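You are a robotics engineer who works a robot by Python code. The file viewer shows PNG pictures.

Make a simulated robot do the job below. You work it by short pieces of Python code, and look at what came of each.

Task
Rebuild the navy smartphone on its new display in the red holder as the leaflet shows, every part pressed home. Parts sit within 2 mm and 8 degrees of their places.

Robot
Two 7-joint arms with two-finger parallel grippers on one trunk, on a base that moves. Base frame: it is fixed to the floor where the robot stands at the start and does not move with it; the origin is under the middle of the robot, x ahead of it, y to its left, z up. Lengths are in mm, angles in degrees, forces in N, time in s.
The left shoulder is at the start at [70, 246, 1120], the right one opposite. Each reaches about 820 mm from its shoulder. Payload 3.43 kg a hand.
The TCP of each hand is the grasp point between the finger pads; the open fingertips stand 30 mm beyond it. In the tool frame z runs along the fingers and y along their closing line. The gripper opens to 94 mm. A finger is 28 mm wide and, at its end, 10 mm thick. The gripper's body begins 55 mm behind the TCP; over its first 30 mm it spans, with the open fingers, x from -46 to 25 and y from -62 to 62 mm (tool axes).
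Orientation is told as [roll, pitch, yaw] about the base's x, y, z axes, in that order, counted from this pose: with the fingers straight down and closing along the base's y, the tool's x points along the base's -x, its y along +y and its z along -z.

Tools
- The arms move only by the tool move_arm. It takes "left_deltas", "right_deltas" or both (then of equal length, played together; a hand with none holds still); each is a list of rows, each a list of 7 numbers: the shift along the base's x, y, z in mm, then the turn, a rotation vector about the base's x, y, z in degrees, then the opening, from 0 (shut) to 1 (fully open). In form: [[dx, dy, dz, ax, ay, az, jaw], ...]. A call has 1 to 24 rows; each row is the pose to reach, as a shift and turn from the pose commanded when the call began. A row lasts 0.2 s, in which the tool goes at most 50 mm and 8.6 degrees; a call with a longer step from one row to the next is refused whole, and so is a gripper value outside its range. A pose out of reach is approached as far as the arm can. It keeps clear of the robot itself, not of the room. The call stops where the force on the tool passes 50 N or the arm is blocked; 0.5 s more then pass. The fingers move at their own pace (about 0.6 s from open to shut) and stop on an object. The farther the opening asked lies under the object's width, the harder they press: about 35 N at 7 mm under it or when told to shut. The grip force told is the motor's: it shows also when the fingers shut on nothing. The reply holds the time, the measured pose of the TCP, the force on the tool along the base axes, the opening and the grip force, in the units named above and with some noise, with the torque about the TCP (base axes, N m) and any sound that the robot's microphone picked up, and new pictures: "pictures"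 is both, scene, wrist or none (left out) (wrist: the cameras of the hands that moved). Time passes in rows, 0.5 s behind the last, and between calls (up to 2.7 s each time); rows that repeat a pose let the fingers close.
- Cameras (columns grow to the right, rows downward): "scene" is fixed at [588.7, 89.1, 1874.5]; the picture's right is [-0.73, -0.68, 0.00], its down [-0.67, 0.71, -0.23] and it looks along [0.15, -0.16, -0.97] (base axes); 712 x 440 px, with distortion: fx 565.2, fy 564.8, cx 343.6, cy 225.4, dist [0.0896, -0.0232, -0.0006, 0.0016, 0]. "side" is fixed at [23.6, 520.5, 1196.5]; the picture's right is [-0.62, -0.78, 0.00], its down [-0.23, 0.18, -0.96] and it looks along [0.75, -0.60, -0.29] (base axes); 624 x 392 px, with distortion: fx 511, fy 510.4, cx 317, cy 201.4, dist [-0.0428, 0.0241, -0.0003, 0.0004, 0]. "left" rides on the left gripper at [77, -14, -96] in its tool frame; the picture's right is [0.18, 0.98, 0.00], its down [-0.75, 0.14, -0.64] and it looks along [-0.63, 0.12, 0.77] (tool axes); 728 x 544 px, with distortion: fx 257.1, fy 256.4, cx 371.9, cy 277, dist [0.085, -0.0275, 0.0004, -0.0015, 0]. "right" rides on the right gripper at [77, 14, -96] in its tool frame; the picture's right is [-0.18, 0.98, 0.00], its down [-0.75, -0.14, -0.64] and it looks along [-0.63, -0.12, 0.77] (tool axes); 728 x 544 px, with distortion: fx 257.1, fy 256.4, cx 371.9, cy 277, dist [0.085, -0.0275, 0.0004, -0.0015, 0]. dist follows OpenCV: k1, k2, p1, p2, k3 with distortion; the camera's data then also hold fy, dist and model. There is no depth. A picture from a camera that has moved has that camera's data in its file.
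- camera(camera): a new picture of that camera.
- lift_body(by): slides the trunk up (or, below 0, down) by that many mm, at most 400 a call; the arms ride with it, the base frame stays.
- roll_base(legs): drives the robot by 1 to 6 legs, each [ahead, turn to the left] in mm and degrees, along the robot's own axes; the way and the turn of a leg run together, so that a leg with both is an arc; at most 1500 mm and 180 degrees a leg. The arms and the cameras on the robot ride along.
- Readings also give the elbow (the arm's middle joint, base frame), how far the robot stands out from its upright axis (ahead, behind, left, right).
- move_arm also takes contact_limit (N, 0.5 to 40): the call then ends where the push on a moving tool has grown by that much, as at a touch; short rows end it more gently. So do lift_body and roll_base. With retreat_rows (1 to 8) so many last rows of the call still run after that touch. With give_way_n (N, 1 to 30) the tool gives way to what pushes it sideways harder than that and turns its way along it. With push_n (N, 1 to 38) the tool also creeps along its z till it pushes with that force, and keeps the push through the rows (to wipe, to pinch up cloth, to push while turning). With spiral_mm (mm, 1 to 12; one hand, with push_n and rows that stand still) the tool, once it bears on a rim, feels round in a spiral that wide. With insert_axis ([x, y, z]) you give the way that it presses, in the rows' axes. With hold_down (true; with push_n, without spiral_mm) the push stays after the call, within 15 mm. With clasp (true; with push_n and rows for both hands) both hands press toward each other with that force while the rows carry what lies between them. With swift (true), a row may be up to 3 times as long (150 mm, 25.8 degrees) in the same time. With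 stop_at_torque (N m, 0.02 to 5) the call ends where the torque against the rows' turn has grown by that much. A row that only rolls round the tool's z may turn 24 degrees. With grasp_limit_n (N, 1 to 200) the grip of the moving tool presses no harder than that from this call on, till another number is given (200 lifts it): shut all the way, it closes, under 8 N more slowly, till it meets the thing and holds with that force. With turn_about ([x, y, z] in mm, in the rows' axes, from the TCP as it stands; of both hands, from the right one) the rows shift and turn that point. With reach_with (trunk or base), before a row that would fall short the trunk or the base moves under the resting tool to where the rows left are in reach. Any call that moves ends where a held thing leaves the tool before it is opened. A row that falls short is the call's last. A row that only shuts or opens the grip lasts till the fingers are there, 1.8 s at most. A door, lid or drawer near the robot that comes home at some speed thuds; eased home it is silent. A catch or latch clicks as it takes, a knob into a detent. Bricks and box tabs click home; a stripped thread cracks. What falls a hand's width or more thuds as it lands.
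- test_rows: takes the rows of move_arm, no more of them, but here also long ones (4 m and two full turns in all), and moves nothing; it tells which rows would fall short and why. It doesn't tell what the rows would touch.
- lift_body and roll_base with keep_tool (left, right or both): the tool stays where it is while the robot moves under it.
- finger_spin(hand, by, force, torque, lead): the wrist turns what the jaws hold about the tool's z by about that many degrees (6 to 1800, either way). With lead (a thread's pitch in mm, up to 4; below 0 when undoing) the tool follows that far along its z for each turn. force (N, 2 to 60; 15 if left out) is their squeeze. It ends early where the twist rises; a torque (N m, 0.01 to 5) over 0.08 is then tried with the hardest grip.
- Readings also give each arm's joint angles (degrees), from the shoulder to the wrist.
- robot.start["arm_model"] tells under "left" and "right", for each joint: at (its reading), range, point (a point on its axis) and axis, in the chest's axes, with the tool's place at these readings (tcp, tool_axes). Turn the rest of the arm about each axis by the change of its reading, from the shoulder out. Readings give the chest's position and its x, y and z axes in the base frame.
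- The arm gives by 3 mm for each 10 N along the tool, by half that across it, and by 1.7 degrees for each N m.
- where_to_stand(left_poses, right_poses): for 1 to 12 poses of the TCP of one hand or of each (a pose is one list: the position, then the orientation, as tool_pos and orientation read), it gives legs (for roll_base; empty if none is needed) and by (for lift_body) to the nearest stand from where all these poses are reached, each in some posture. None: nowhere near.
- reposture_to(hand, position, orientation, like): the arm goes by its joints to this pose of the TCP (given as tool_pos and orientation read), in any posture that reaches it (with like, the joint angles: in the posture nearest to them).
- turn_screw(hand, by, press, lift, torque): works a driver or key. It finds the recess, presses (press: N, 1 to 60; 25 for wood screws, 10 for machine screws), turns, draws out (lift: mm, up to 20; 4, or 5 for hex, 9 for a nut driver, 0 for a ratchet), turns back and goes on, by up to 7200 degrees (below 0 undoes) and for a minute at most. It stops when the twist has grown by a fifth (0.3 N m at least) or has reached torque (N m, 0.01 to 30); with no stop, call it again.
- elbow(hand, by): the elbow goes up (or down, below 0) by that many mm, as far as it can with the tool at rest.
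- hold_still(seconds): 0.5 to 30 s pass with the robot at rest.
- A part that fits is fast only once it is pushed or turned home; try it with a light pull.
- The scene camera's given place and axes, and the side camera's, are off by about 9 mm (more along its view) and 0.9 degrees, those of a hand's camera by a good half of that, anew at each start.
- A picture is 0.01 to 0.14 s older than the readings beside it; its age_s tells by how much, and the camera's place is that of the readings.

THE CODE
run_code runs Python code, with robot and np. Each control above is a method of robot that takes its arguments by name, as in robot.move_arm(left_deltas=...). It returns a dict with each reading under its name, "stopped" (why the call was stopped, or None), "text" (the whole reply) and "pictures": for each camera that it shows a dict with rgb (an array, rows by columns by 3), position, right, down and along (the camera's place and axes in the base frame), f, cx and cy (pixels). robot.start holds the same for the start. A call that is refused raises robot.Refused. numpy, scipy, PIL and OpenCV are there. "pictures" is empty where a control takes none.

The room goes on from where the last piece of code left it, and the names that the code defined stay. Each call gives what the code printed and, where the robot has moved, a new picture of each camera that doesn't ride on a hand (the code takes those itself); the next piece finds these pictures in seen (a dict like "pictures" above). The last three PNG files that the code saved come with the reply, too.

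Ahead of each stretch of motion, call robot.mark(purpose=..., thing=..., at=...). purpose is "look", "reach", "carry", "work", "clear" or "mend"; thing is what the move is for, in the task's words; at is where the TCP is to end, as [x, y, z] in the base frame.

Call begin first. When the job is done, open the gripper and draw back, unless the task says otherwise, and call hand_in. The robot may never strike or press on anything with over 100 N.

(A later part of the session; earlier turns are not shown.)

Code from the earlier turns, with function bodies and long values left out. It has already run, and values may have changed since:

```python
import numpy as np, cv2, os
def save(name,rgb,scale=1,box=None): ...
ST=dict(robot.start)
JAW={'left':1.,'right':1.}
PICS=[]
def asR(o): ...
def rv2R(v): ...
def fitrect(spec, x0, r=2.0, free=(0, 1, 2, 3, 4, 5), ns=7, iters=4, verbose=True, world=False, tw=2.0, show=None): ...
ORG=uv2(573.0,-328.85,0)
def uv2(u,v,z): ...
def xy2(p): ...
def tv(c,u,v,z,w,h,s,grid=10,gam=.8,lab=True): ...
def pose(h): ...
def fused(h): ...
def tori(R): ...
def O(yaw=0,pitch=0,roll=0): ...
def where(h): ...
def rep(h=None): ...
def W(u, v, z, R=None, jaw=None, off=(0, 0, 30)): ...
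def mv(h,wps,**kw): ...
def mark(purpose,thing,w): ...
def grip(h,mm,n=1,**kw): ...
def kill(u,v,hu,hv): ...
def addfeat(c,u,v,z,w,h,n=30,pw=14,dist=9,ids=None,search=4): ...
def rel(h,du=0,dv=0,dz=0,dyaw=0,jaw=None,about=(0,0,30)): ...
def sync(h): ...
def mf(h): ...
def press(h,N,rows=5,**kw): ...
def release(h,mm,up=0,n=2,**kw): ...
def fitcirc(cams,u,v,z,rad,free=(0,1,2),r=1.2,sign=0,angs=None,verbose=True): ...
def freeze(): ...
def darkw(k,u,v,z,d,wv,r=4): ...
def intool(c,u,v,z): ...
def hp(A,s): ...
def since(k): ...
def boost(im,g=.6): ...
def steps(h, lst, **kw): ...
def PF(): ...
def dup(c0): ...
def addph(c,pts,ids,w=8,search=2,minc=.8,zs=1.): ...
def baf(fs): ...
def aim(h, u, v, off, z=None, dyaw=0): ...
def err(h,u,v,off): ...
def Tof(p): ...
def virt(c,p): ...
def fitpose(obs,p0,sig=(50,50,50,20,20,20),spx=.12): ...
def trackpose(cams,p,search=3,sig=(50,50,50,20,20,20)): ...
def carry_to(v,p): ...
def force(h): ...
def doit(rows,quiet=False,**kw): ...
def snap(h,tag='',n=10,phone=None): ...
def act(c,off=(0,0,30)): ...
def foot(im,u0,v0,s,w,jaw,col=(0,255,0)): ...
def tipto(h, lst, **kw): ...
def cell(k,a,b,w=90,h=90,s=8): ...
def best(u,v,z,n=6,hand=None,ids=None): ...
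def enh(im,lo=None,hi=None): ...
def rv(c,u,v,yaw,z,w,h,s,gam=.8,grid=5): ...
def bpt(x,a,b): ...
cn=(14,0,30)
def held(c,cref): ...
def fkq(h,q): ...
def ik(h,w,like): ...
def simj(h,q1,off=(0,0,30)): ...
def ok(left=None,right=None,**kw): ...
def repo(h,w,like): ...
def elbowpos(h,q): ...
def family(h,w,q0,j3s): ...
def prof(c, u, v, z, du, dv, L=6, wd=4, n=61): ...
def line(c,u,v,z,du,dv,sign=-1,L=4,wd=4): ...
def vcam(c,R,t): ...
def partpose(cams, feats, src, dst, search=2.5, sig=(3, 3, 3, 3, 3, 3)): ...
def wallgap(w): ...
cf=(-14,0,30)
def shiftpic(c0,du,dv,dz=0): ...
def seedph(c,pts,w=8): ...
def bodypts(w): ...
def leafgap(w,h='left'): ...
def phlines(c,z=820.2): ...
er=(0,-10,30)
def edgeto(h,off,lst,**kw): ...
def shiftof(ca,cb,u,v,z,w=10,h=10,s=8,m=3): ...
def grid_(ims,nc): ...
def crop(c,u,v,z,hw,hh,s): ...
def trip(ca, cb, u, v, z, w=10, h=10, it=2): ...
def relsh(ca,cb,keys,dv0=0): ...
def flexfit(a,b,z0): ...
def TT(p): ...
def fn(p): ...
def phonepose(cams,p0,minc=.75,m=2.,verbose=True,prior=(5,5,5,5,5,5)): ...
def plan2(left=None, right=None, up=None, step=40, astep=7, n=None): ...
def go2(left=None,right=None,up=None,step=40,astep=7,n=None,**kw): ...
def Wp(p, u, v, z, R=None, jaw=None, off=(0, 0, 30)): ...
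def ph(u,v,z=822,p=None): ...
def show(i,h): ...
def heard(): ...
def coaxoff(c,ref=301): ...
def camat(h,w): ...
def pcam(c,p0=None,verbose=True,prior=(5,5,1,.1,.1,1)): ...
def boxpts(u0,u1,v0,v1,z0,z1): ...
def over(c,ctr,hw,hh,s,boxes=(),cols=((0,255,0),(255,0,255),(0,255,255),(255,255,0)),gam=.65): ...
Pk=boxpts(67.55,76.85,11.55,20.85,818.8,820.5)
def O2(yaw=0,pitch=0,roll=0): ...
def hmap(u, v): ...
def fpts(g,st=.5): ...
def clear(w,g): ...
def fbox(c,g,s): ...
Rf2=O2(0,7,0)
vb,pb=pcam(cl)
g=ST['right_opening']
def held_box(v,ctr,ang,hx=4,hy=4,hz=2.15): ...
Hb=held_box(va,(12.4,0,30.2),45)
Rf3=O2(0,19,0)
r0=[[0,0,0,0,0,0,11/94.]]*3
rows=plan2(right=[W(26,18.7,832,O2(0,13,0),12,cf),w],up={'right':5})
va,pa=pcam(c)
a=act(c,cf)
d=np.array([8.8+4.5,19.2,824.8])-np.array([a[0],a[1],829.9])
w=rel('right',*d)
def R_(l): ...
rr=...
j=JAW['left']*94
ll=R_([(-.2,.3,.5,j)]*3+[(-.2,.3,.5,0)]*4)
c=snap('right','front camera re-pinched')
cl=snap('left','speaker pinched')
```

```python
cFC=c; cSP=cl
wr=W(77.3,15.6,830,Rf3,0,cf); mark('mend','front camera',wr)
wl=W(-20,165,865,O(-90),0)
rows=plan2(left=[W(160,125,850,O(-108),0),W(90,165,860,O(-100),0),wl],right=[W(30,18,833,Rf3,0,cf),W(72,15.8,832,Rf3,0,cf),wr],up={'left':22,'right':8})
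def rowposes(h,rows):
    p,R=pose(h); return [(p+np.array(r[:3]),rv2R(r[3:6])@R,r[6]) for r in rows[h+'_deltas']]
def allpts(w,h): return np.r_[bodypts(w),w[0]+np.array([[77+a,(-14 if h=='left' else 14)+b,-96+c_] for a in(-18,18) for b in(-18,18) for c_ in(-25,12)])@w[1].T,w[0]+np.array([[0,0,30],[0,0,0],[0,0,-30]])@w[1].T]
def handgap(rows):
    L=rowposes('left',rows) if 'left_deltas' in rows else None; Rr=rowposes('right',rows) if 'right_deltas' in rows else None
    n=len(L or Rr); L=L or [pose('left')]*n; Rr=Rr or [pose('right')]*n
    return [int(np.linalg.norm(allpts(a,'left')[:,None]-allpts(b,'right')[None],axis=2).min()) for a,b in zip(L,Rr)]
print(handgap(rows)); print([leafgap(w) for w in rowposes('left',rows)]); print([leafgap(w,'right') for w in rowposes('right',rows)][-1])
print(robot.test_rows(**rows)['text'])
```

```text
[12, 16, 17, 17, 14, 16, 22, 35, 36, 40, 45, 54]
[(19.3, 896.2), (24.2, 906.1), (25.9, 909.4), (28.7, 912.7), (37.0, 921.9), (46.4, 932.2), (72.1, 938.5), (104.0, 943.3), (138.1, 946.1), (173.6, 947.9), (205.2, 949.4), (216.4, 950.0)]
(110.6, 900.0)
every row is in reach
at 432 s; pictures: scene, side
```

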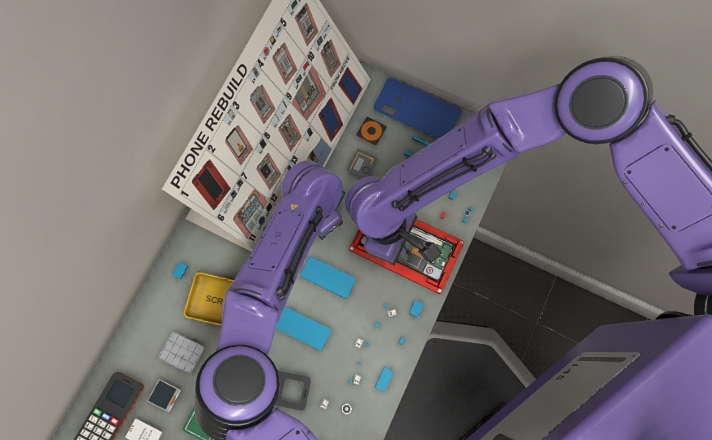

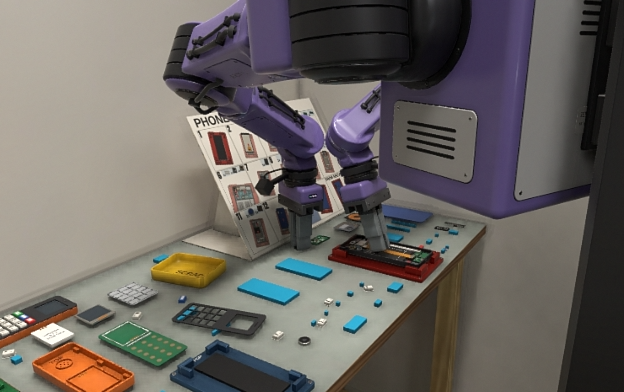

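```python
def merge(L,Rr,dl=0,dr=0):
    L=list(L); Rr=list(Rr)
    if dl: L=[[0,0,0,0,0,0,JAW['left']]]*dl+L
    if dr: Rr=[[0,0,0,0,0,0,JAW['right']]]*dr+Rr
    n=max(len(L),len(Rr)); return dict(left_deltas=L+[L[-1]]*(n-len(L)),right_deltas=Rr+[Rr[-1]]*(n-len(Rr)))
L=plan2(left=[W(162,125,850,O(-108),0),W(90,165,860,O(-100),0),wl],up={'left':22})['left_deltas']
Rr=plan2(right=[W(30,18,833,Rf3,0,cf),W(72,15.8,832,Rf3,0,cf),wr],up={'right':8},n=5)['right_deltas']
rows=merge(L,Rr,0,4); print(handgap(rows)); t=robot.test_rows(**rows)['text']; print(t)
if 'every row' in t and min(handgap(rows))>=12:
    doit(rows)
    c=snap('right','front camera over pocket 3'); va,pa=pcam(c)
    print(act(c,cf),xy2(va['P']+va['R']@cf))
    save('a.png',np.hstack([tv(c,70,16,820.5,36,36,18,grid=5),tv(va,70,16,820.5,36,36,18,grid=5)]))
    save('b.png',c['rgb'],1.5)
```

```text
[14, 20, 18, 13, 13, 14, 34, 34, 38, 36, 44, 54]
every row is in reach
left tip [-20.69 165.45 864.54] ori [  0.03   0.01 -90.  ] | read tip [-21.73 166.21 863.8 ] F [ 0.   0.1 -0.3] T [0.   0.01 0.03] open 14.7 grip 4.2 q [101, 26, 55, 128, -82, -72, 58] elb [135, 411, 1256]
  t 434.5 stopped: None chest z 1217.6 ["left joints allow a turn about the tool's z of: [230.0, -120.0]", "right joints allow a turn about the tool's z of: [140.0, -250.0]"]
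right tip [ 64.08  15.64 834.59] ori [ 0.01 19.    0.  ] | read tip [ 64.26  16.07 834.94] F [-0.3 -0.1  0.1] T [-0.   -0.01  0.02] open 7.4 grip 27.8 q [96, 2, 50, 73, -34, -84, 55] elb [-106, -127, 1230]
  t 434.5 stopped: None chest z 1217.6 ["left joints allow a turn about the tool's z of: [230.0, -120.0]", "right joints allow a turn about the tool's z of: [140.0, -250.0]"]
pic 323 right front camera over pocket 3 PHONE feat 3 med 0.12 d [-0.36 -0.51 -0.34] [ 0.   -0.01 -0.15] vs est [ 0.05 -0.33  0.01]
   tip [ 64.15  15.37 834.59] ori [ 0.1  18.96 -0.15]
   cmd tip [ 64.11  15.52 834.59] ori [ 0.04 18.99 -0.04] g 0.41
phone [  0.58  -0.6  821.46   0.01  -0.04  -0.2 ] n 10 rms px 0.79 [((-46, 6.3), np.float64(3.5))]
[ 77.39  15.34 830.04] [ 76.75  16.2  830.56]
at 435 s; pictures: scene, side, a.png, b.png
```

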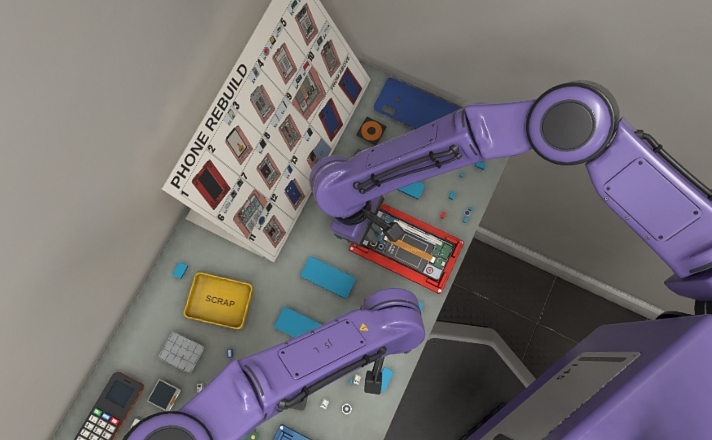

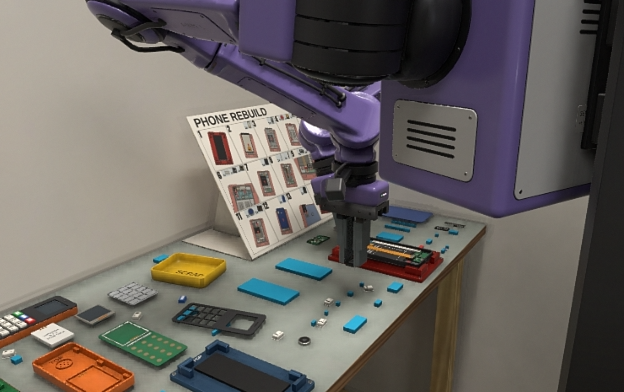

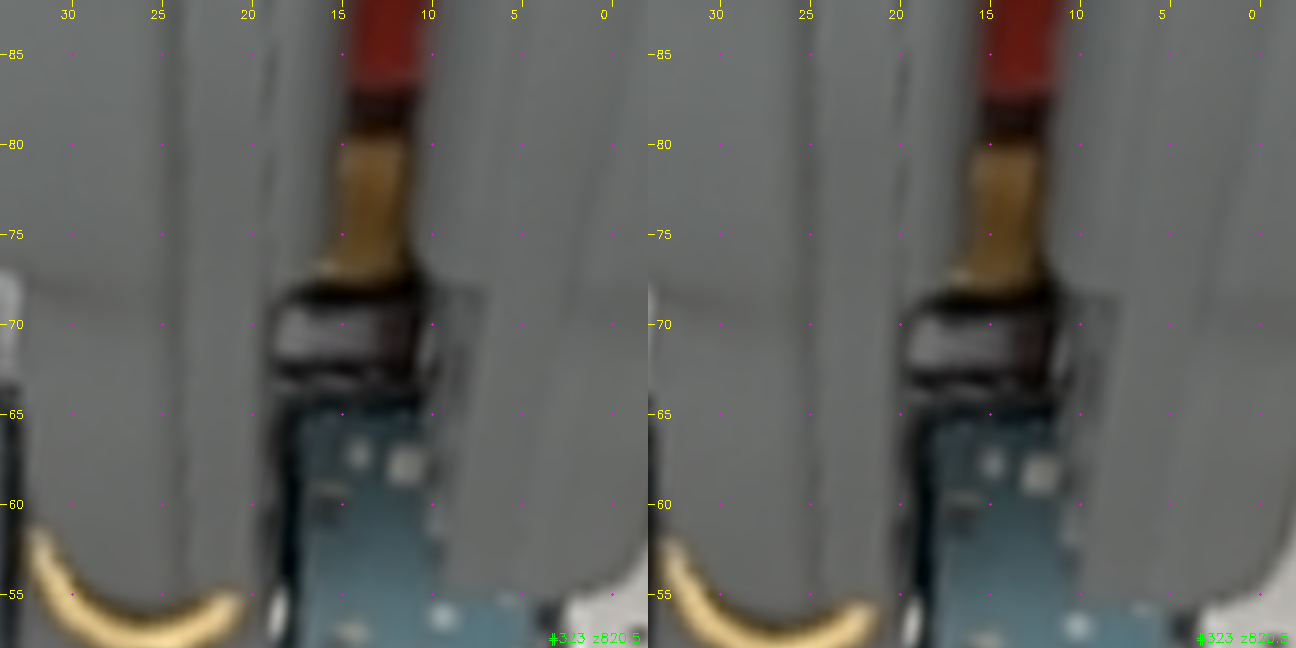

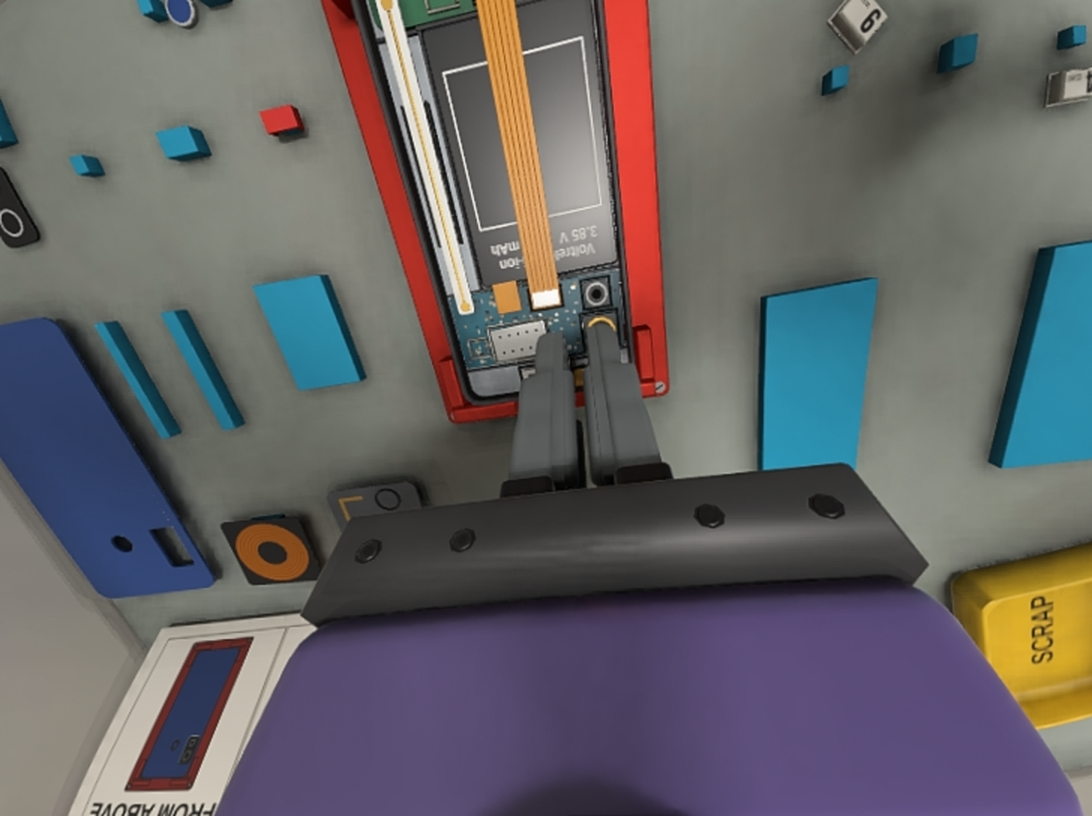

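```python
v264,p264=pcam(264,[0,0,821.9,0,0,0]); v258,p258=pcam(258,[0,0,821.9,0,0,0]); v251,p251=pcam(251,[0,0,821.9,0,0,0]); v311,_=pcam(311)
ims=[tv(v,72,16,z,24,24,18,grid=2,gam=.6) for v,z in((v264,823.1),(v258,820.5),(v251,820.5),(v311,820.5),(va,820.5),(va,833))]
save('a.png',grid_(ims,3))
```

```text
phone [  0.72  -0.5  821.87   0.08  -0.    -0.14] n 12 rms px 0.64 [((-35.7, 31.9), np.float64(0.9)), ((-35.7, -15.1), np.float64(0.7)), ((-46, 6.3), np.float64(2.9))]
phone [ -0.05   0.02 822.37  -0.08  -0.02  -0.05] n 10 rms px 0.10 []
phone [  0.11  -0.12 822.43  -0.09  -0.02  -0.06] n 10 rms px 0.12 []
phone [  0.66  -0.26 821.88   0.05   0.01   0.01] n 9 rms px 0.27 [((-49.5, 15.5), np.float64(0.8))]
at 435 s; pictures: a.png
```

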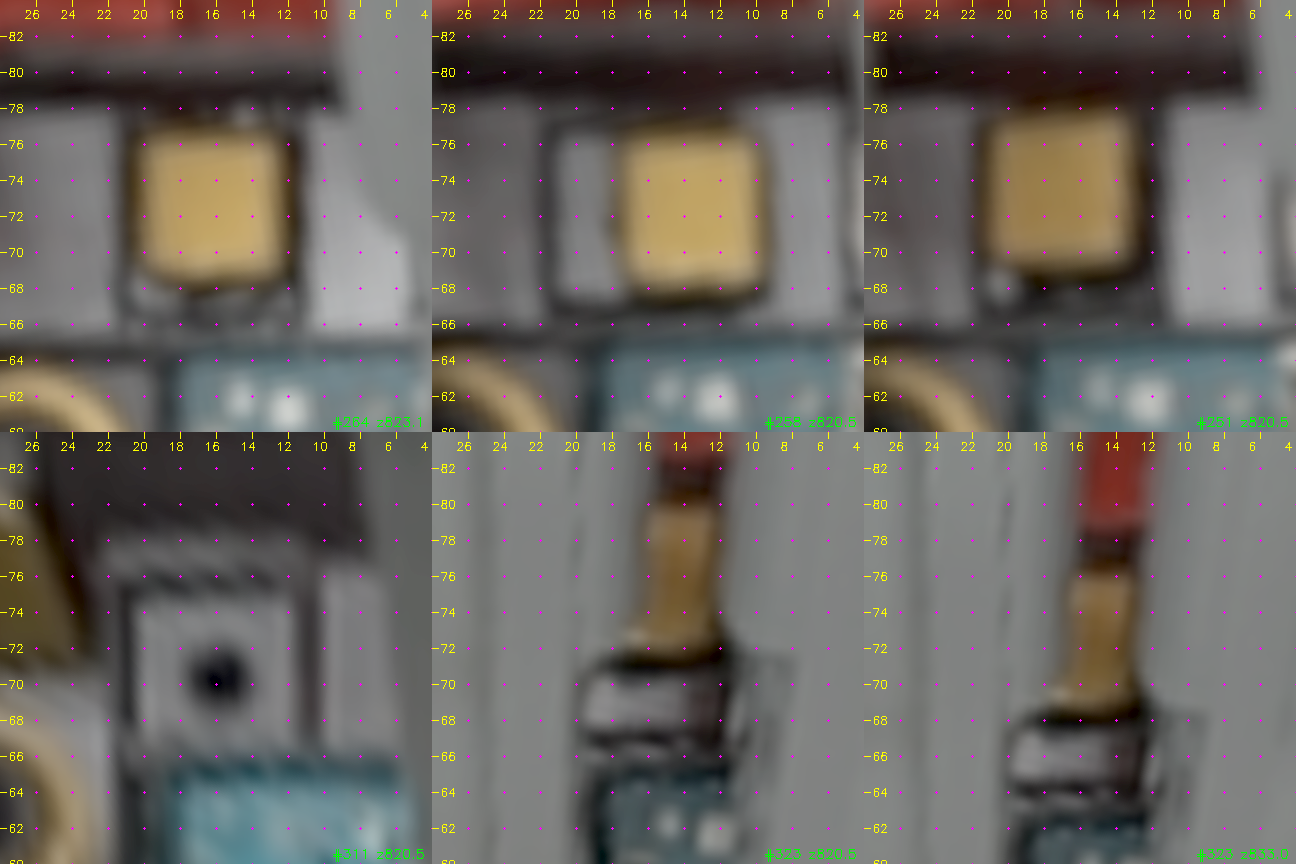

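```python
w=rel('right',-.2,-.1,-8.8); mark('mend','front camera',w)
steps('right',[(-.2,-.1,-2,0),(-.2,-.1,-4.5,0),(-.2,-.1,-6.5,0),(-.2,-.1,-7.8,0),(-.2,-.1,-8.5,0),(-.2,-.1,-8.8,0),(-.2,-.1,-8.8,0),(-.2,-.1,-8.8,0)]); print(mf('right'))
c=snap('right','front camera low 3'); va,pa=pcam(c,pa)
print(act(c,cf),xy2(va['P']+va['R']@cf))
save('a.png',np.hstack([tv(va,72,16,z,24,24,22,grid=2,gam=.6) for z in(820.5,823.8)]+[tv(held(c,323),72,16,832.5,24,24,22,grid=2,gam=.6)]))
print(shiftof(PICS[323],held(c,323),73,15,832.5,4,6))
```

```text
right tip [ 63.9   15.46 825.79] ori [ 0.06 18.97 -0.04] | read tip [ 63.57  16.24 826.  ] F [1.1 0.3 0.1] T [ 0.   -0.02  0.01] open 7.4 grip 27.1 q [95, 2, 50, 72, -35, -83, 54] elb [-103, -126, 1221]
  t 436.2 stopped: None chest z 1217.6 ["right joints allow a turn about the tool's z of: [140.0, -250.0]"]
[0.08 0.87 0.16]
pic 324 right front camera low 3 table feat 3 med 0.20 d [ 0.43 -0.23  0.27] [-0.02 -0.03 -0.01] vs est [0.3  0.42 0.45]
   tip [ 64.24  15.93 826.23] ori [ 0.15 18.87 -0.05]
   cmd tip [ 64.14  15.8  826.13] ori [ 0.08 18.94 -0.04] g 0.76
phone [  1.13  -0.03 822.2   -0.01  -0.09  -0.09] n 9 rms px 0.14 []
[ 77.49  15.92 821.7 ] [ 76.34  16.06 821.48]
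[0.2, -0.18, 0.88]
at 436 s; pictures: scene, side, a.png
```

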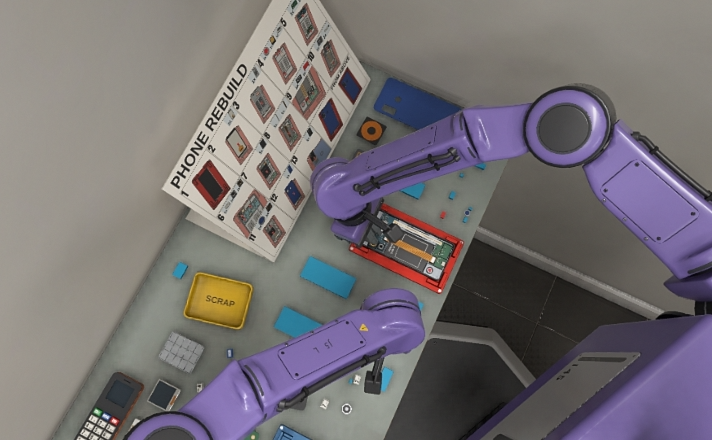

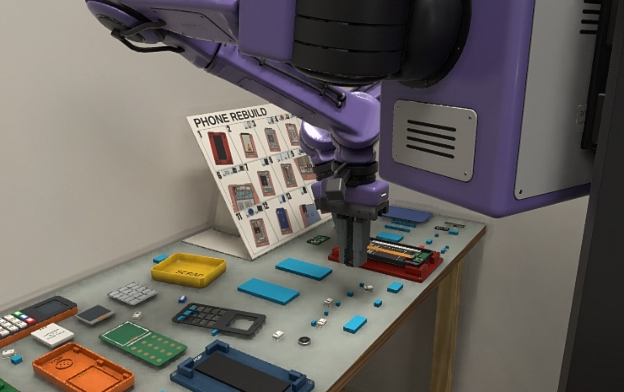

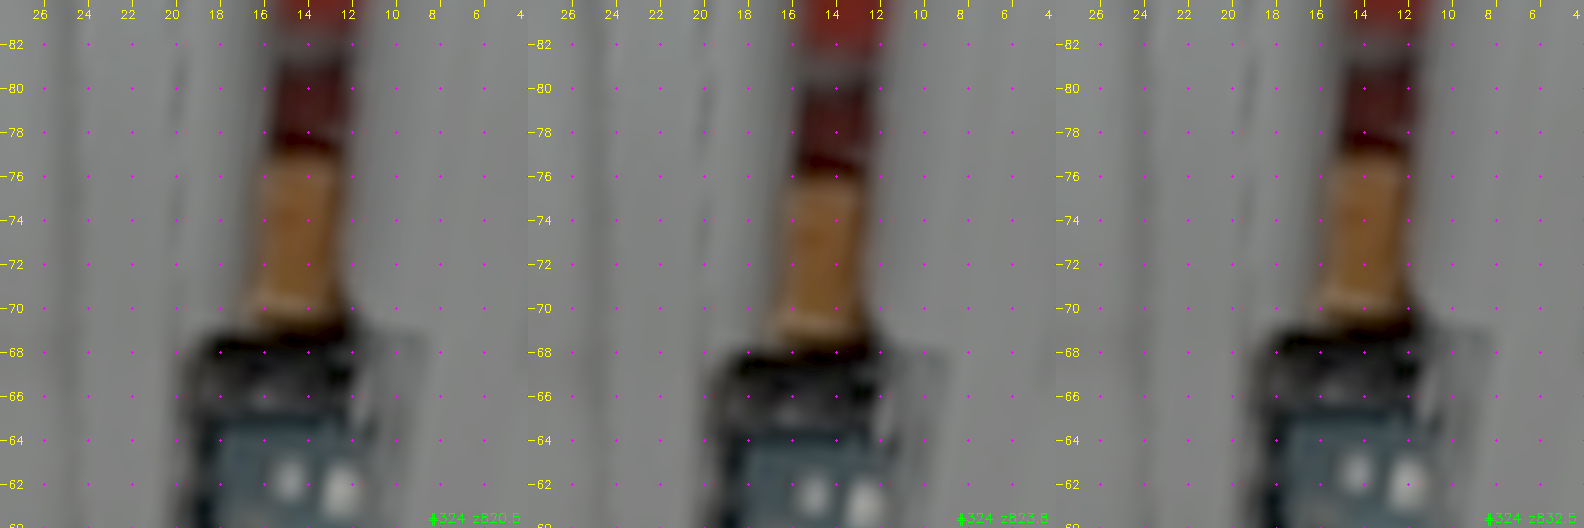

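```python
Rc2=O(0,0,15)
w=W(-7.5,-29.0,825,Rc2,0,er); mark('mend','coax cable',w)
r0=[[0,0,0,0,0,0,10.5/94.]]*3
JAW['right']=10.5/94.
rows=plan2(right=[W(30,-18,836,O(0,6,10),0,er),W(-6,-29,830,Rc2,0,er),w],up={'right':14})
rows['right_deltas']=r0+rows['right_deltas']
t=robot.test_rows(**rows)['text']; print(t,len(rows['right_deltas'])); doit(rows)
c=snap('right','over coax middle 2'); va,pa=pcam(c)
print(act(c,er),xy2(va['P']+va['R']@er),coaxoff(c))
Bs=boxpts(68.25,76.25,12.3,20.3,818.8,823.1)
save('a.png',over(va,(72,16,822),25,18,14,[Bs,Pk]))
save('b.png',tv(va,0,0,822,90,170,6))
```

```text
every row is in reach 12
right tip [ -7.61 -19.28 827.6 ] ori [14.96 -0.    0.03] | read tip [ -8.05 -19.13 827.65] F [0.9 0.3 0.1] T [-0.02  0.02 -0.02] open 0.1 grip 27.5 q [101, 34, 46, 109, -66, -49, 50] elb [-205, -247, 1247]
  t 439.3 stopped: None chest z 1222.0 ["right joints allow a turn about the tool's z of: [220.0, -230.0]"]
pic 325 right over coax middle 2 PHONE feat 4 med 0.25 d [ 0.39  0.54 -0.51] [-0.   -0.02  0.11] vs est [ 0.12  0.7  -0.53]
   tip [ -7.53 -18.72 827.04] ori [14.67  0.    0.35]
   cmd tip [ -7.52 -18.74 827.15] ori [14.87 -0.    0.12] g 0.83
phone [  0.64  -0.37 822.04   0.07   0.02  -0.04] n 10 rms px 0.17 []
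[ -7.48 -28.4  824.5 ] [ -8.09 -28.04 824.46] ('board', [0.01, -0.37, 0.94], 'coax', [-0.32, -0.5, 0.96], 'rel', array([-0.33, -0.13]))
at 439 s; pictures: scene, side, a.png, b.png
```

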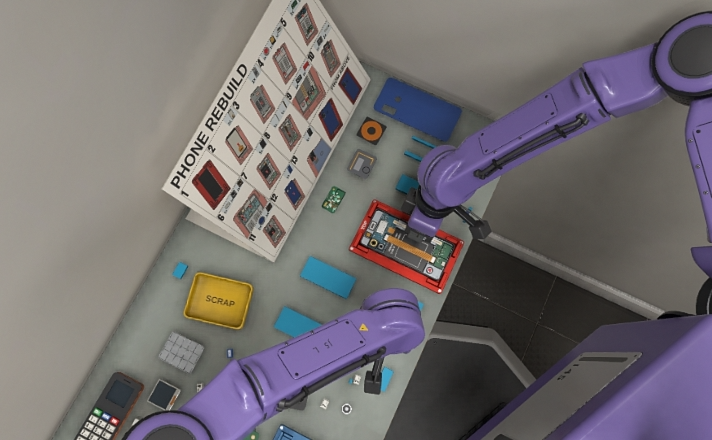

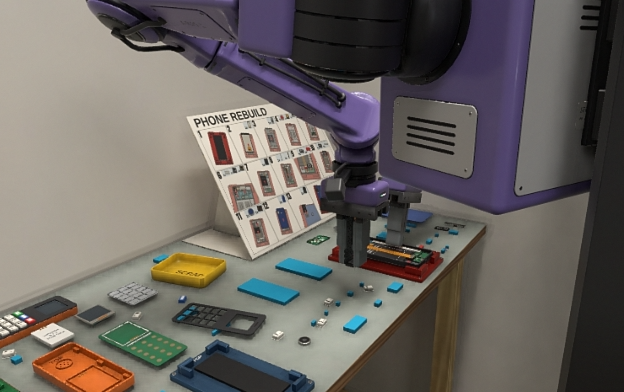

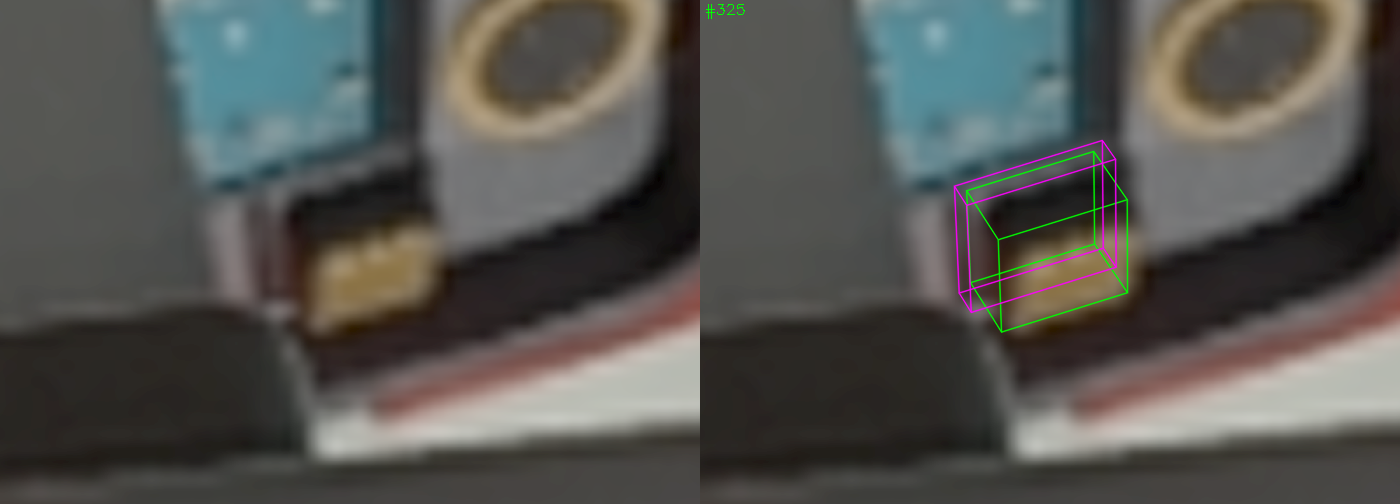

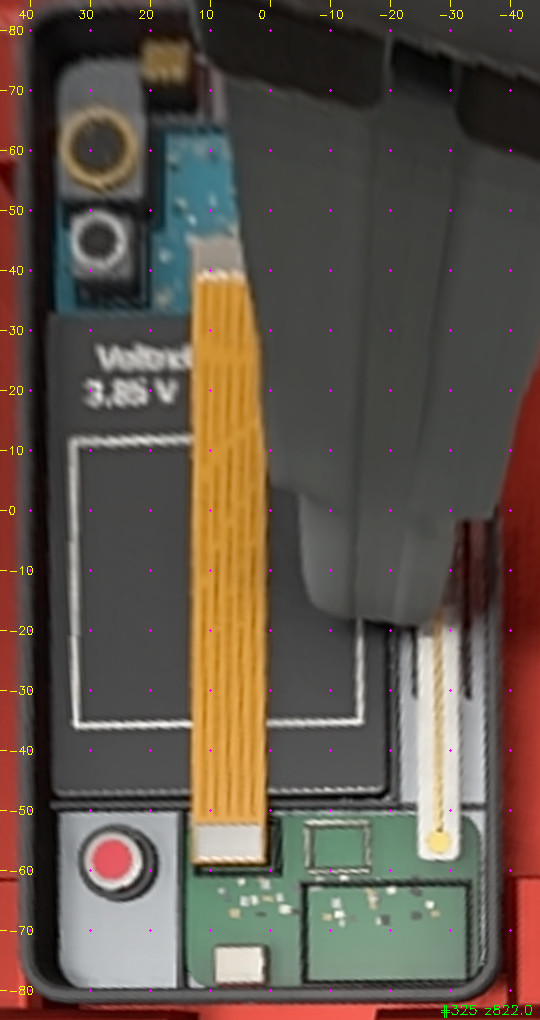

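```python
w=rel('right',0,-.6,-5); mark('mend','coax cable',w)
steps('right',[(0,-.5,-1.2,0),(0,-.6,-3,0),(0,-.6,-4.2,0),(0,-.6,-4.8,0),(0,-.6,-5,0),(0,-.6,-5,0),(0,-.6,-5,0)]); print(mf('right'),heard())
hs=heard()
for k in range(3):
    if mf('right')[2]>3.6 or (hs and mf('right')[2]>2.5): break
    steps('right',[(0,0,-.45,0)]*3,quiet=True); print(where('right'),mf('right'),heard()); hs+=heard()
c=snap('right','coax pressed 5'); va2,pa2=pcam(c)
print(act(c,er),xy2(va2['P']+va2['R']@er),coaxoff(c))
save('a.png',np.hstack([tv(v,-55,-10,821,70,56,10,grid=5) for v in(va,va2)]))
```

```text
right tip [ -7.51 -19.36 822.21] ori [14.87 -0.    0.13] | read tip [ -7.21 -19.67 823.68] F [0.8 0.5 2.5] T [ 0.   -0.03 -0.01] open 0.1 grip 27.2 q [100, 33, 46, 109, -66, -48, 50] elb [-202, -248, 1245]
  t 440.8 stopped: None chest z 1222.1 ["right joints allow a turn about the tool's z of: [220.0, -230.0]", 'heard: snap']
[-0.18  0.    2.25] ['heard: snap']
tip [ -7.48 -19.36 821.84] ori [14.87 -0.    0.13] [-0.07 -0.02  2.41] []
tip [ -7.54 -19.36 821.35] ori [14.87 -0.    0.13] [1.19 0.54 4.18] []
pic 326 right coax pressed 5 PHONE feat 4 med 0.23 d [ 0.7   0.12 -0.5 ] [-0.01 -0.02  0.17] vs est [ 0.32 -0.31  1.19]
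   tip [ -7.19 -19.77 822.51] ori [14.67 -0.1   0.29]
   cmd tip [ -7.51 -19.37 821.24] ori [14.87 -0.    0.13] g 0.14
phone [  0.6   -0.29 822.08   0.08   0.03   0.08] n 10 rms px 0.43 [((41, 5.5), np.float64(1.8))]
[ -7.14 -29.44 819.98] [ -7.78 -29.13 819.89] ('board', [-0.0, -0.25, 0.94], 'coax', [-0.41, -0.46, 0.95], 'rel', array([-0.41, -0.21]))
at 442 s; pictures: scene, side, a.png
```

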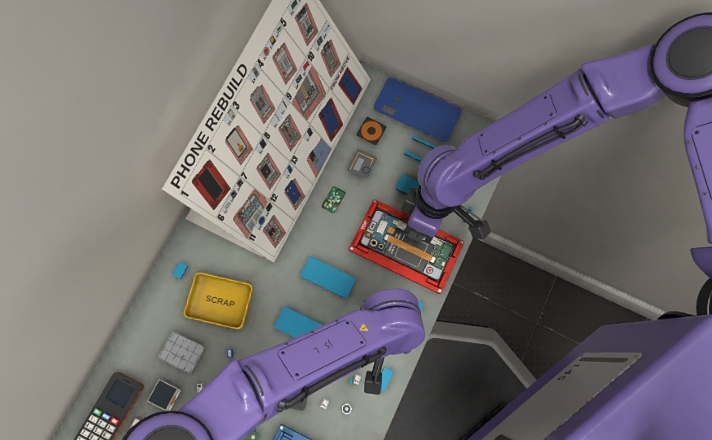

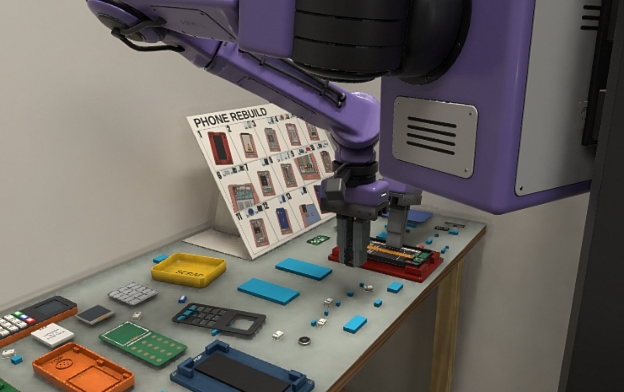

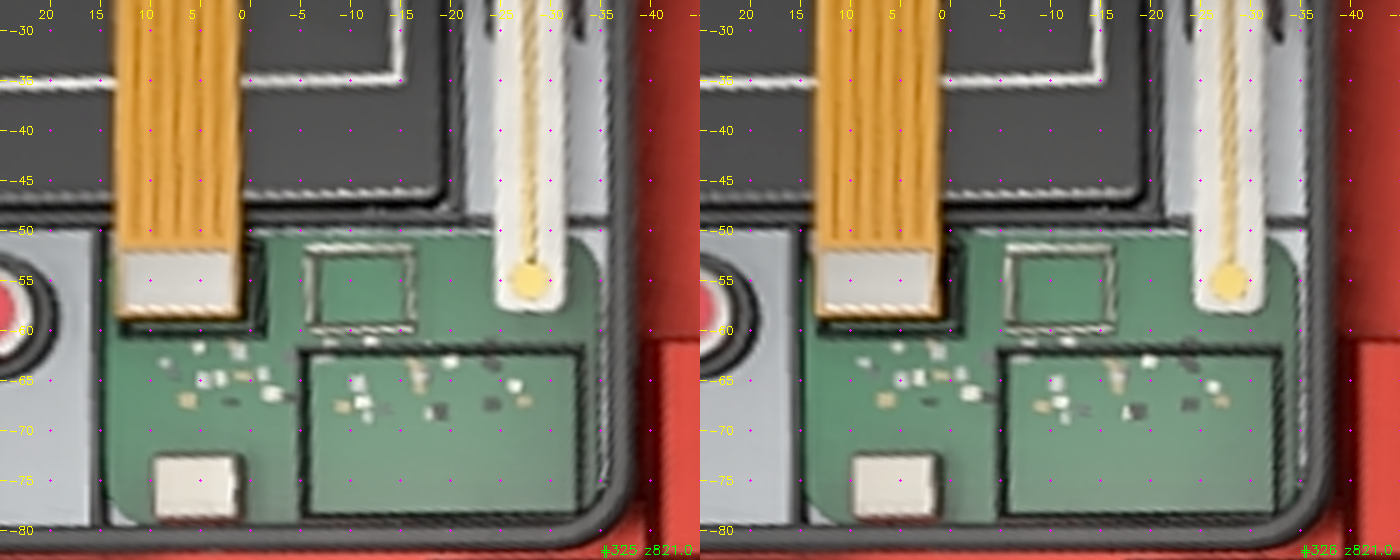

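```python
w=rel('right',0,0,8); mark('clear','coax cable',w)
steps('right',[(0,0,.6,0),(0,0,1.2,0),(0,0,1.8,0),(0,0,2.5,0),(0,0,3.5,0),(0,0,5.5,0),(0,0,8,0)])
c=snap('right','coax let go'); va2,pa2=pcam(c)
print(coaxoff(c))
for nm,q in dict(end=(-55,-28,821.5),mid=(-40,-28,821.5),fence=(-55,-12,821.5),flex=(-55,6,823.6)).items(): print(nm,shiftof(va,va2,*q,10,8))
save('a.png',np.hstack([tv(v,-45,-10,821.5,70,70,10,grid=5) for v in(va,va2)]))
```

```text
right tip [ -7.51 -19.48 829.29] ori [14.84  0.    0.13] | read tip [ -7.47 -20.63 829.94] F [-0.6  0.6 -0.3] T [ 0.03 -0.02 -0.01] open 0.1 grip 27.2 q [101, 34, 46, 109, -66, -49, 50] elb [-204, -250, 1252]
  t 444.0 stopped: None chest z 1222.0 ["right joints allow a turn about the tool's z of: [220.0, -230.0]", 'heard: pop']
pic 327 right coax let go PHONE feat 5 med 0.20 d [ 0.18  0.45 -0.49] [-0.01 -0.02  0.12] vs est [ 0.35 -0.59  0.05]
   tip [ -7.19 -20.17 829.31] ori [14.66  0.02  0.28]
   cmd tip [ -7.36 -19.77 829.31] ori [14.79  0.01  0.18] g 0.44
phone [  0.6   -0.43 822.21   0.08  -0.    -0.04] n 10 rms px 0.21 []
('board', [-0.01, -0.38, 0.94], 'coax', [-0.48, -0.84, 0.96], 'rel', array([-0.47, -0.46]))
end [-0.17, -0.23, 0.99]
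mid [-2.87, -0.18, 0.97]
fence [-0.05, 0.09, 0.89]
flex [0.01, 0.53, 0.97]
at 444 s; pictures: scene, side, a.png
```

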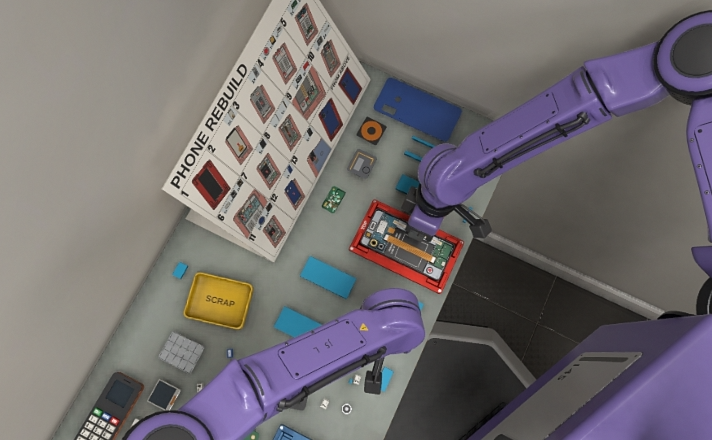

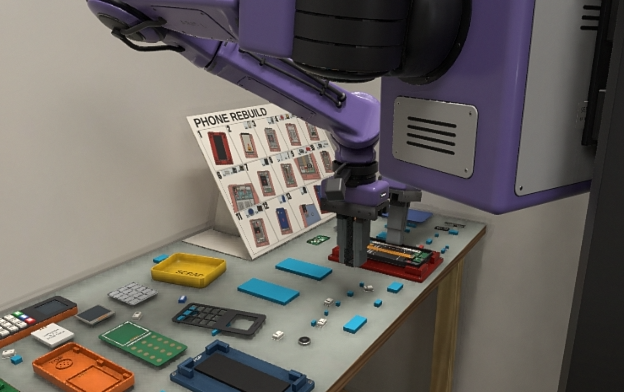

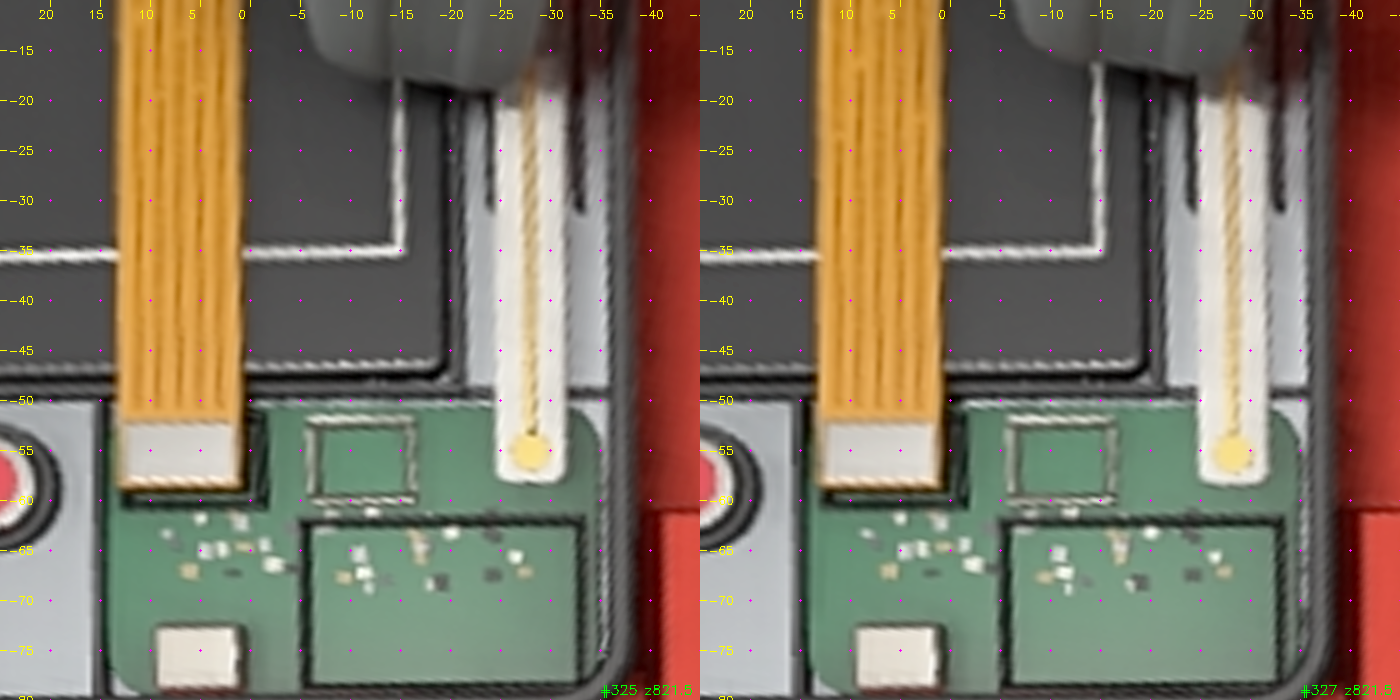

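```python
feats=dict(gold=(57.7,26,825.8,14,14),silver=(42.5,25.7,825.5,10,10),flexfar=(41,5.5,823.6,14,8),tab=(36,-8,823,6,8),batt1=(11.6,32,823.1,7,7),batt2=(-35.7,31.9,823.1,7,7),batt3=(-35.7,-15,823.1,7,7),motor=(-58,26,822,10,10),flexnear=(-56,6,823.6,14,9),usb=(-75,5,822.7,10,9),fence=(-55,-12,821.3,12,10),spk=(-62,-6,821,8,8),sbc=(-65,-11,820,8,8),rimTL=(78,35,826.6,10,10),rimBL=(-78,35,826.6,10,10))
for a,b in((310,312),(312,314),(310,314),(300,304),(304,306)):
    A=PICS[a]; Bc=held(PICS[b],A); print(a,b)
    print('  ',{k:shiftof(A,Bc,*q,m=2) for k,q in feats.items()})
for c_ in PICS[160:246]:
    if 'P' in c_: print(c_['id'],c_['hand'][0],c_['tag'],xy2(c_['position']).round(0).astype(int).tolist(),end=' | ')
```

```text
310 312
   {'gold': [-0.09, -0.28, 0.99], 'silver': [-0.09, -0.27, 0.99], 'flexfar': [-0.02, -0.3, 0.98], 'tab': [0.02, -0.04, 1.0], 'batt1': [-0.03, -0.19, 0.99], 'batt2': [-0.06, -0.25, 0.99], 'batt3': [-0.06, -0.08, 0.97], 'motor': [0.06, -0.16, 0.99], 'flexnear': [0.09, -0.21, 0.99], 'usb': [-0.02, -0.12, 0.99], 'fence': [0.13, -0.14, 0.97], 'spk': [0.1, -0.18, 0.99], 'sbc': [0.08, -0.12, 0.99], 'rimTL': [-0.04, -0.25, 1.0], 'rimBL': [2.0, 2.0, 1.0]}
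312 314
   {'gold': [0.0, 0.56, 0.29], 'silver': [-0.03, 0.28, 0.68], 'flexfar': [0.96, 2.0, 0.44], 'tab': [-1.92, -1.35, 0.72], 'batt1': [-0.14, 0.13, 0.99], 'batt2': [-0.07, 0.19, 0.99], 'batt3': [1.62, 2.0, 0.18], 'motor': [-0.12, 0.24, 0.78], 'flexnear': [-0.2, -0.1, 0.83], 'usb': [0.12, -0.13, 0.91], 'fence': [-0.05, 0.88, 0.26], 'spk': [-0.18, 0.04, 0.93], 'sbc': [-0.19, 0.09, 0.86], 'rimTL': [0.27, 0.25, 0.87], 'rimBL': [2.0, 2.0, 1.0]}
310 314
   {'gold': [-0.07, 0.33, 0.32], 'silver': [-0.12, 0.05, 0.67], 'flexfar': [1.37, 2.0, 0.46], 'tab': [-1.78, -1.23, 0.72], 'batt1': [-0.17, -0.07, 0.99], 'batt2': [-0.18, -0.07, 0.99], 'batt3': [1.01, 2.0, 0.13], 'motor': [0.01, 0.08, 0.78], 'flexnear': [-0.05, -0.35, 0.82], 'usb': [0.11, -0.28, 0.91], 'fence': [-0.02, 0.37, 0.2], 'spk': [-0.08, -0.17, 0.94], 'sbc': [-0.11, -0.03, 0.9], 'rimTL': [0.23, -0.01, 0.87], 'rimBL': [2.0, 2.0, 1.0]}
300 304
   {'gold': [0.77, 0.15, 0.99], 'silver': [0.84, 0.15, 0.99], 'flexfar': [0.76, 0.13, 0.95], 'tab': [0.8, 0.44, 0.99], 'batt1': [0.9, 0.16, 0.99], 'batt2': [1.03, 0.11, 0.99], 'batt3': [1.17, 0.66, 0.75], 'motor': [1.31, 0.15, 0.97], 'flexnear': [1.0, 0.3, 0.97], 'usb': [1.25, 0.26, 0.98], 'fence': [1.44, 0.81, 0.77], 'spk': [1.24, 0.32, 0.94], 'sbc': [1.44, 0.51, 0.9], 'rimTL': [0.71, 0.2, 0.99], 'rimBL': [2.0, 2.0, 1.0]}
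304 306
   {'gold': [0.13, 0.06, 1.0], 'silver': [0.12, 0.07, 0.99], 'flexfar': [0.17, 0.03, 0.98], 'tab': [0.02, 0.01, 1.0], 'batt1': [0.13, 0.06, 0.99], 'batt2': [0.1, 0.04, 0.99], 'batt3': [-0.04, 0.95, 0.89], 'motor': [0.14, 0.05, 0.99], 'flexnear': [0.06, 0.08, 0.99], 'usb': [0.11, 0.09, 0.99], 'fence': [0.22, 0.09, 0.97], 'spk': [0.23, 0.11, 0.98], 'sbc': [0.08, 0.15, 0.89], 'rimTL': [0.13, 0.02, 1.0], 'rimBL': [2.0, 2.0, 1.0]}
160 l gold gripped [-77, 250, 948] | 161 l gold over socket [41, 96, 980] | 162 r side look [-63, -143, 1015] | 163 l gold low [40, 96, 971] | 164 r side look [-63, -143, 1015] | 165 l gold centred [40, 96, 970] | 166 l gold released [41, 96, 971] | 167 r side look [-63, -143, 1015] | 168 l gold pressed [41, 99, 970] | 169 l after gold [41, 101, 993] | 170 r battery look [-63, -144, 1015] | 171 r over battery [-41, -104, 961] | 172 l left look [-52, 135, 1016] | 173 r around battery [-40, -102, 944] | 174 r battery gripped [-40, -103, 944] | 175 r battery over bay [-91, 5, 969] | 176 l left look [-52, 135, 1017] | 177 r battery over bay [-91, 5, 969] | 178 r battery over bay [-90, 6, 969] | 179 r battery over bay [-90, 6, 969] | 180 r battery low [-90, 6, 959] | 181 r battery released [-90, 4, 958] | 182 l left look [-52, 135, 1017] | 183 r battery pressed [-88, 14, 957] | 184 r after battery [-88, 13, 985] | 185 r over coax [-32, -199, 959] | 186 l over flex [181, 216, 937] | 187 r around coax [-29, -198, 942] | 188 r coax gripped [-29, -198, 942] | 189 r coax over channel [-88, -3, 964] | 190 r coax low [-88, -4, 957] | 191 r coax centred [-89, -4, 957] | 192 r coax released [-90, -4, 957] | 193 r coax pressed [-92, -42, 955] | 194 r wait2 [-98, -143, 1010] | 195 l on flex [183, 215, 926] | 196 l flex drawn [73, 216, 925] | 197 l over flex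 2 [111, 147, 957] | 198 l around flex [117, 152, 933] | 199 l flex gripped [117, 152, 933] | 200 l flex over phone [-102, -11, 963] | 201 r side look [-98, -144, 1010] | 202 l flex low [-104, -12, 954] | 203 r side look [-98, -143, 1010] | 204 l flex centred [-104, -12, 955] | 205 l flex released [-105, -13, 954] | 206 r side look [-98, -143, 1010] | 207 l flex pressed [-91, -12, 954] | 208 r side look [-98, -143, 1010] | 209 l flex check [-91, -12, 959] | 210 r side look [-98, -143, 1010] | 211 l flex_before_check [-91, -12, 959] | 212 l flex_loaded [-91, -11, 954] | 213 r flex_loaded_r [-98, -143, 1010] | 214 l flex_pulled [-91, -13, 954] | 215 r flex_pulled_r [-98, -143, 1010] | 216 l flex_lifted [-91, -13, 959] | 217 r flex_lifted_r [-98, -143, 1010] | 218 l over can [-20, -28, 967] | 219 l can pressed [-23, -28, 964] | 220 r can pressed r [-99, -143, 1010] | 221 l can slid [-22, -26, 965] | 222 r can slid r [-99, -144, 1010] | 223 l can pressed 2 [-23, -26, 964] | 224 r can pressed 2 r [-100, -142, 1011] | 225 l over can 2 [-21, -27, 985] | 226 r stack r [-98, -143, 1011] | 227 l stack table [-22, -26, 985] | 228 r stack table r [-98, -143, 1011] | 229 l can touch [-21, -21, 965] | 230 r can touch r [-98, -144, 1010] | 231 l can pulled [-22, -23, 965] | 232 r can pulled r [-99, -143, 1010] | 233 l board pressed 3 [-22, -22, 964] | 234 r board pressed 3 r [-99, -142, 1011] | 235 l board pressed 4 [-23, -22, 964] | 236 r board pressed 4 r [-100, -142, 1011] | 237 l board pulled left [-21, -20, 965] | 238 r board pulled left r [-98, -144, 1010] | 239 l over flex again [-86, -26, 961] | 240 r over flex again r [-98, -144, 1010] | 241 l around flex again [-85, -27, 954] | 242 l flex regripped [-85, -26, 954] | 243 l flex over sockets [-90, -11, 956] | 244 r flex over sockets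 r [-98, -144, 1010] | 245 l flex low 2 [-91, -11, 954] |
at 444 s; pictures: none, as the robot has not moved
```

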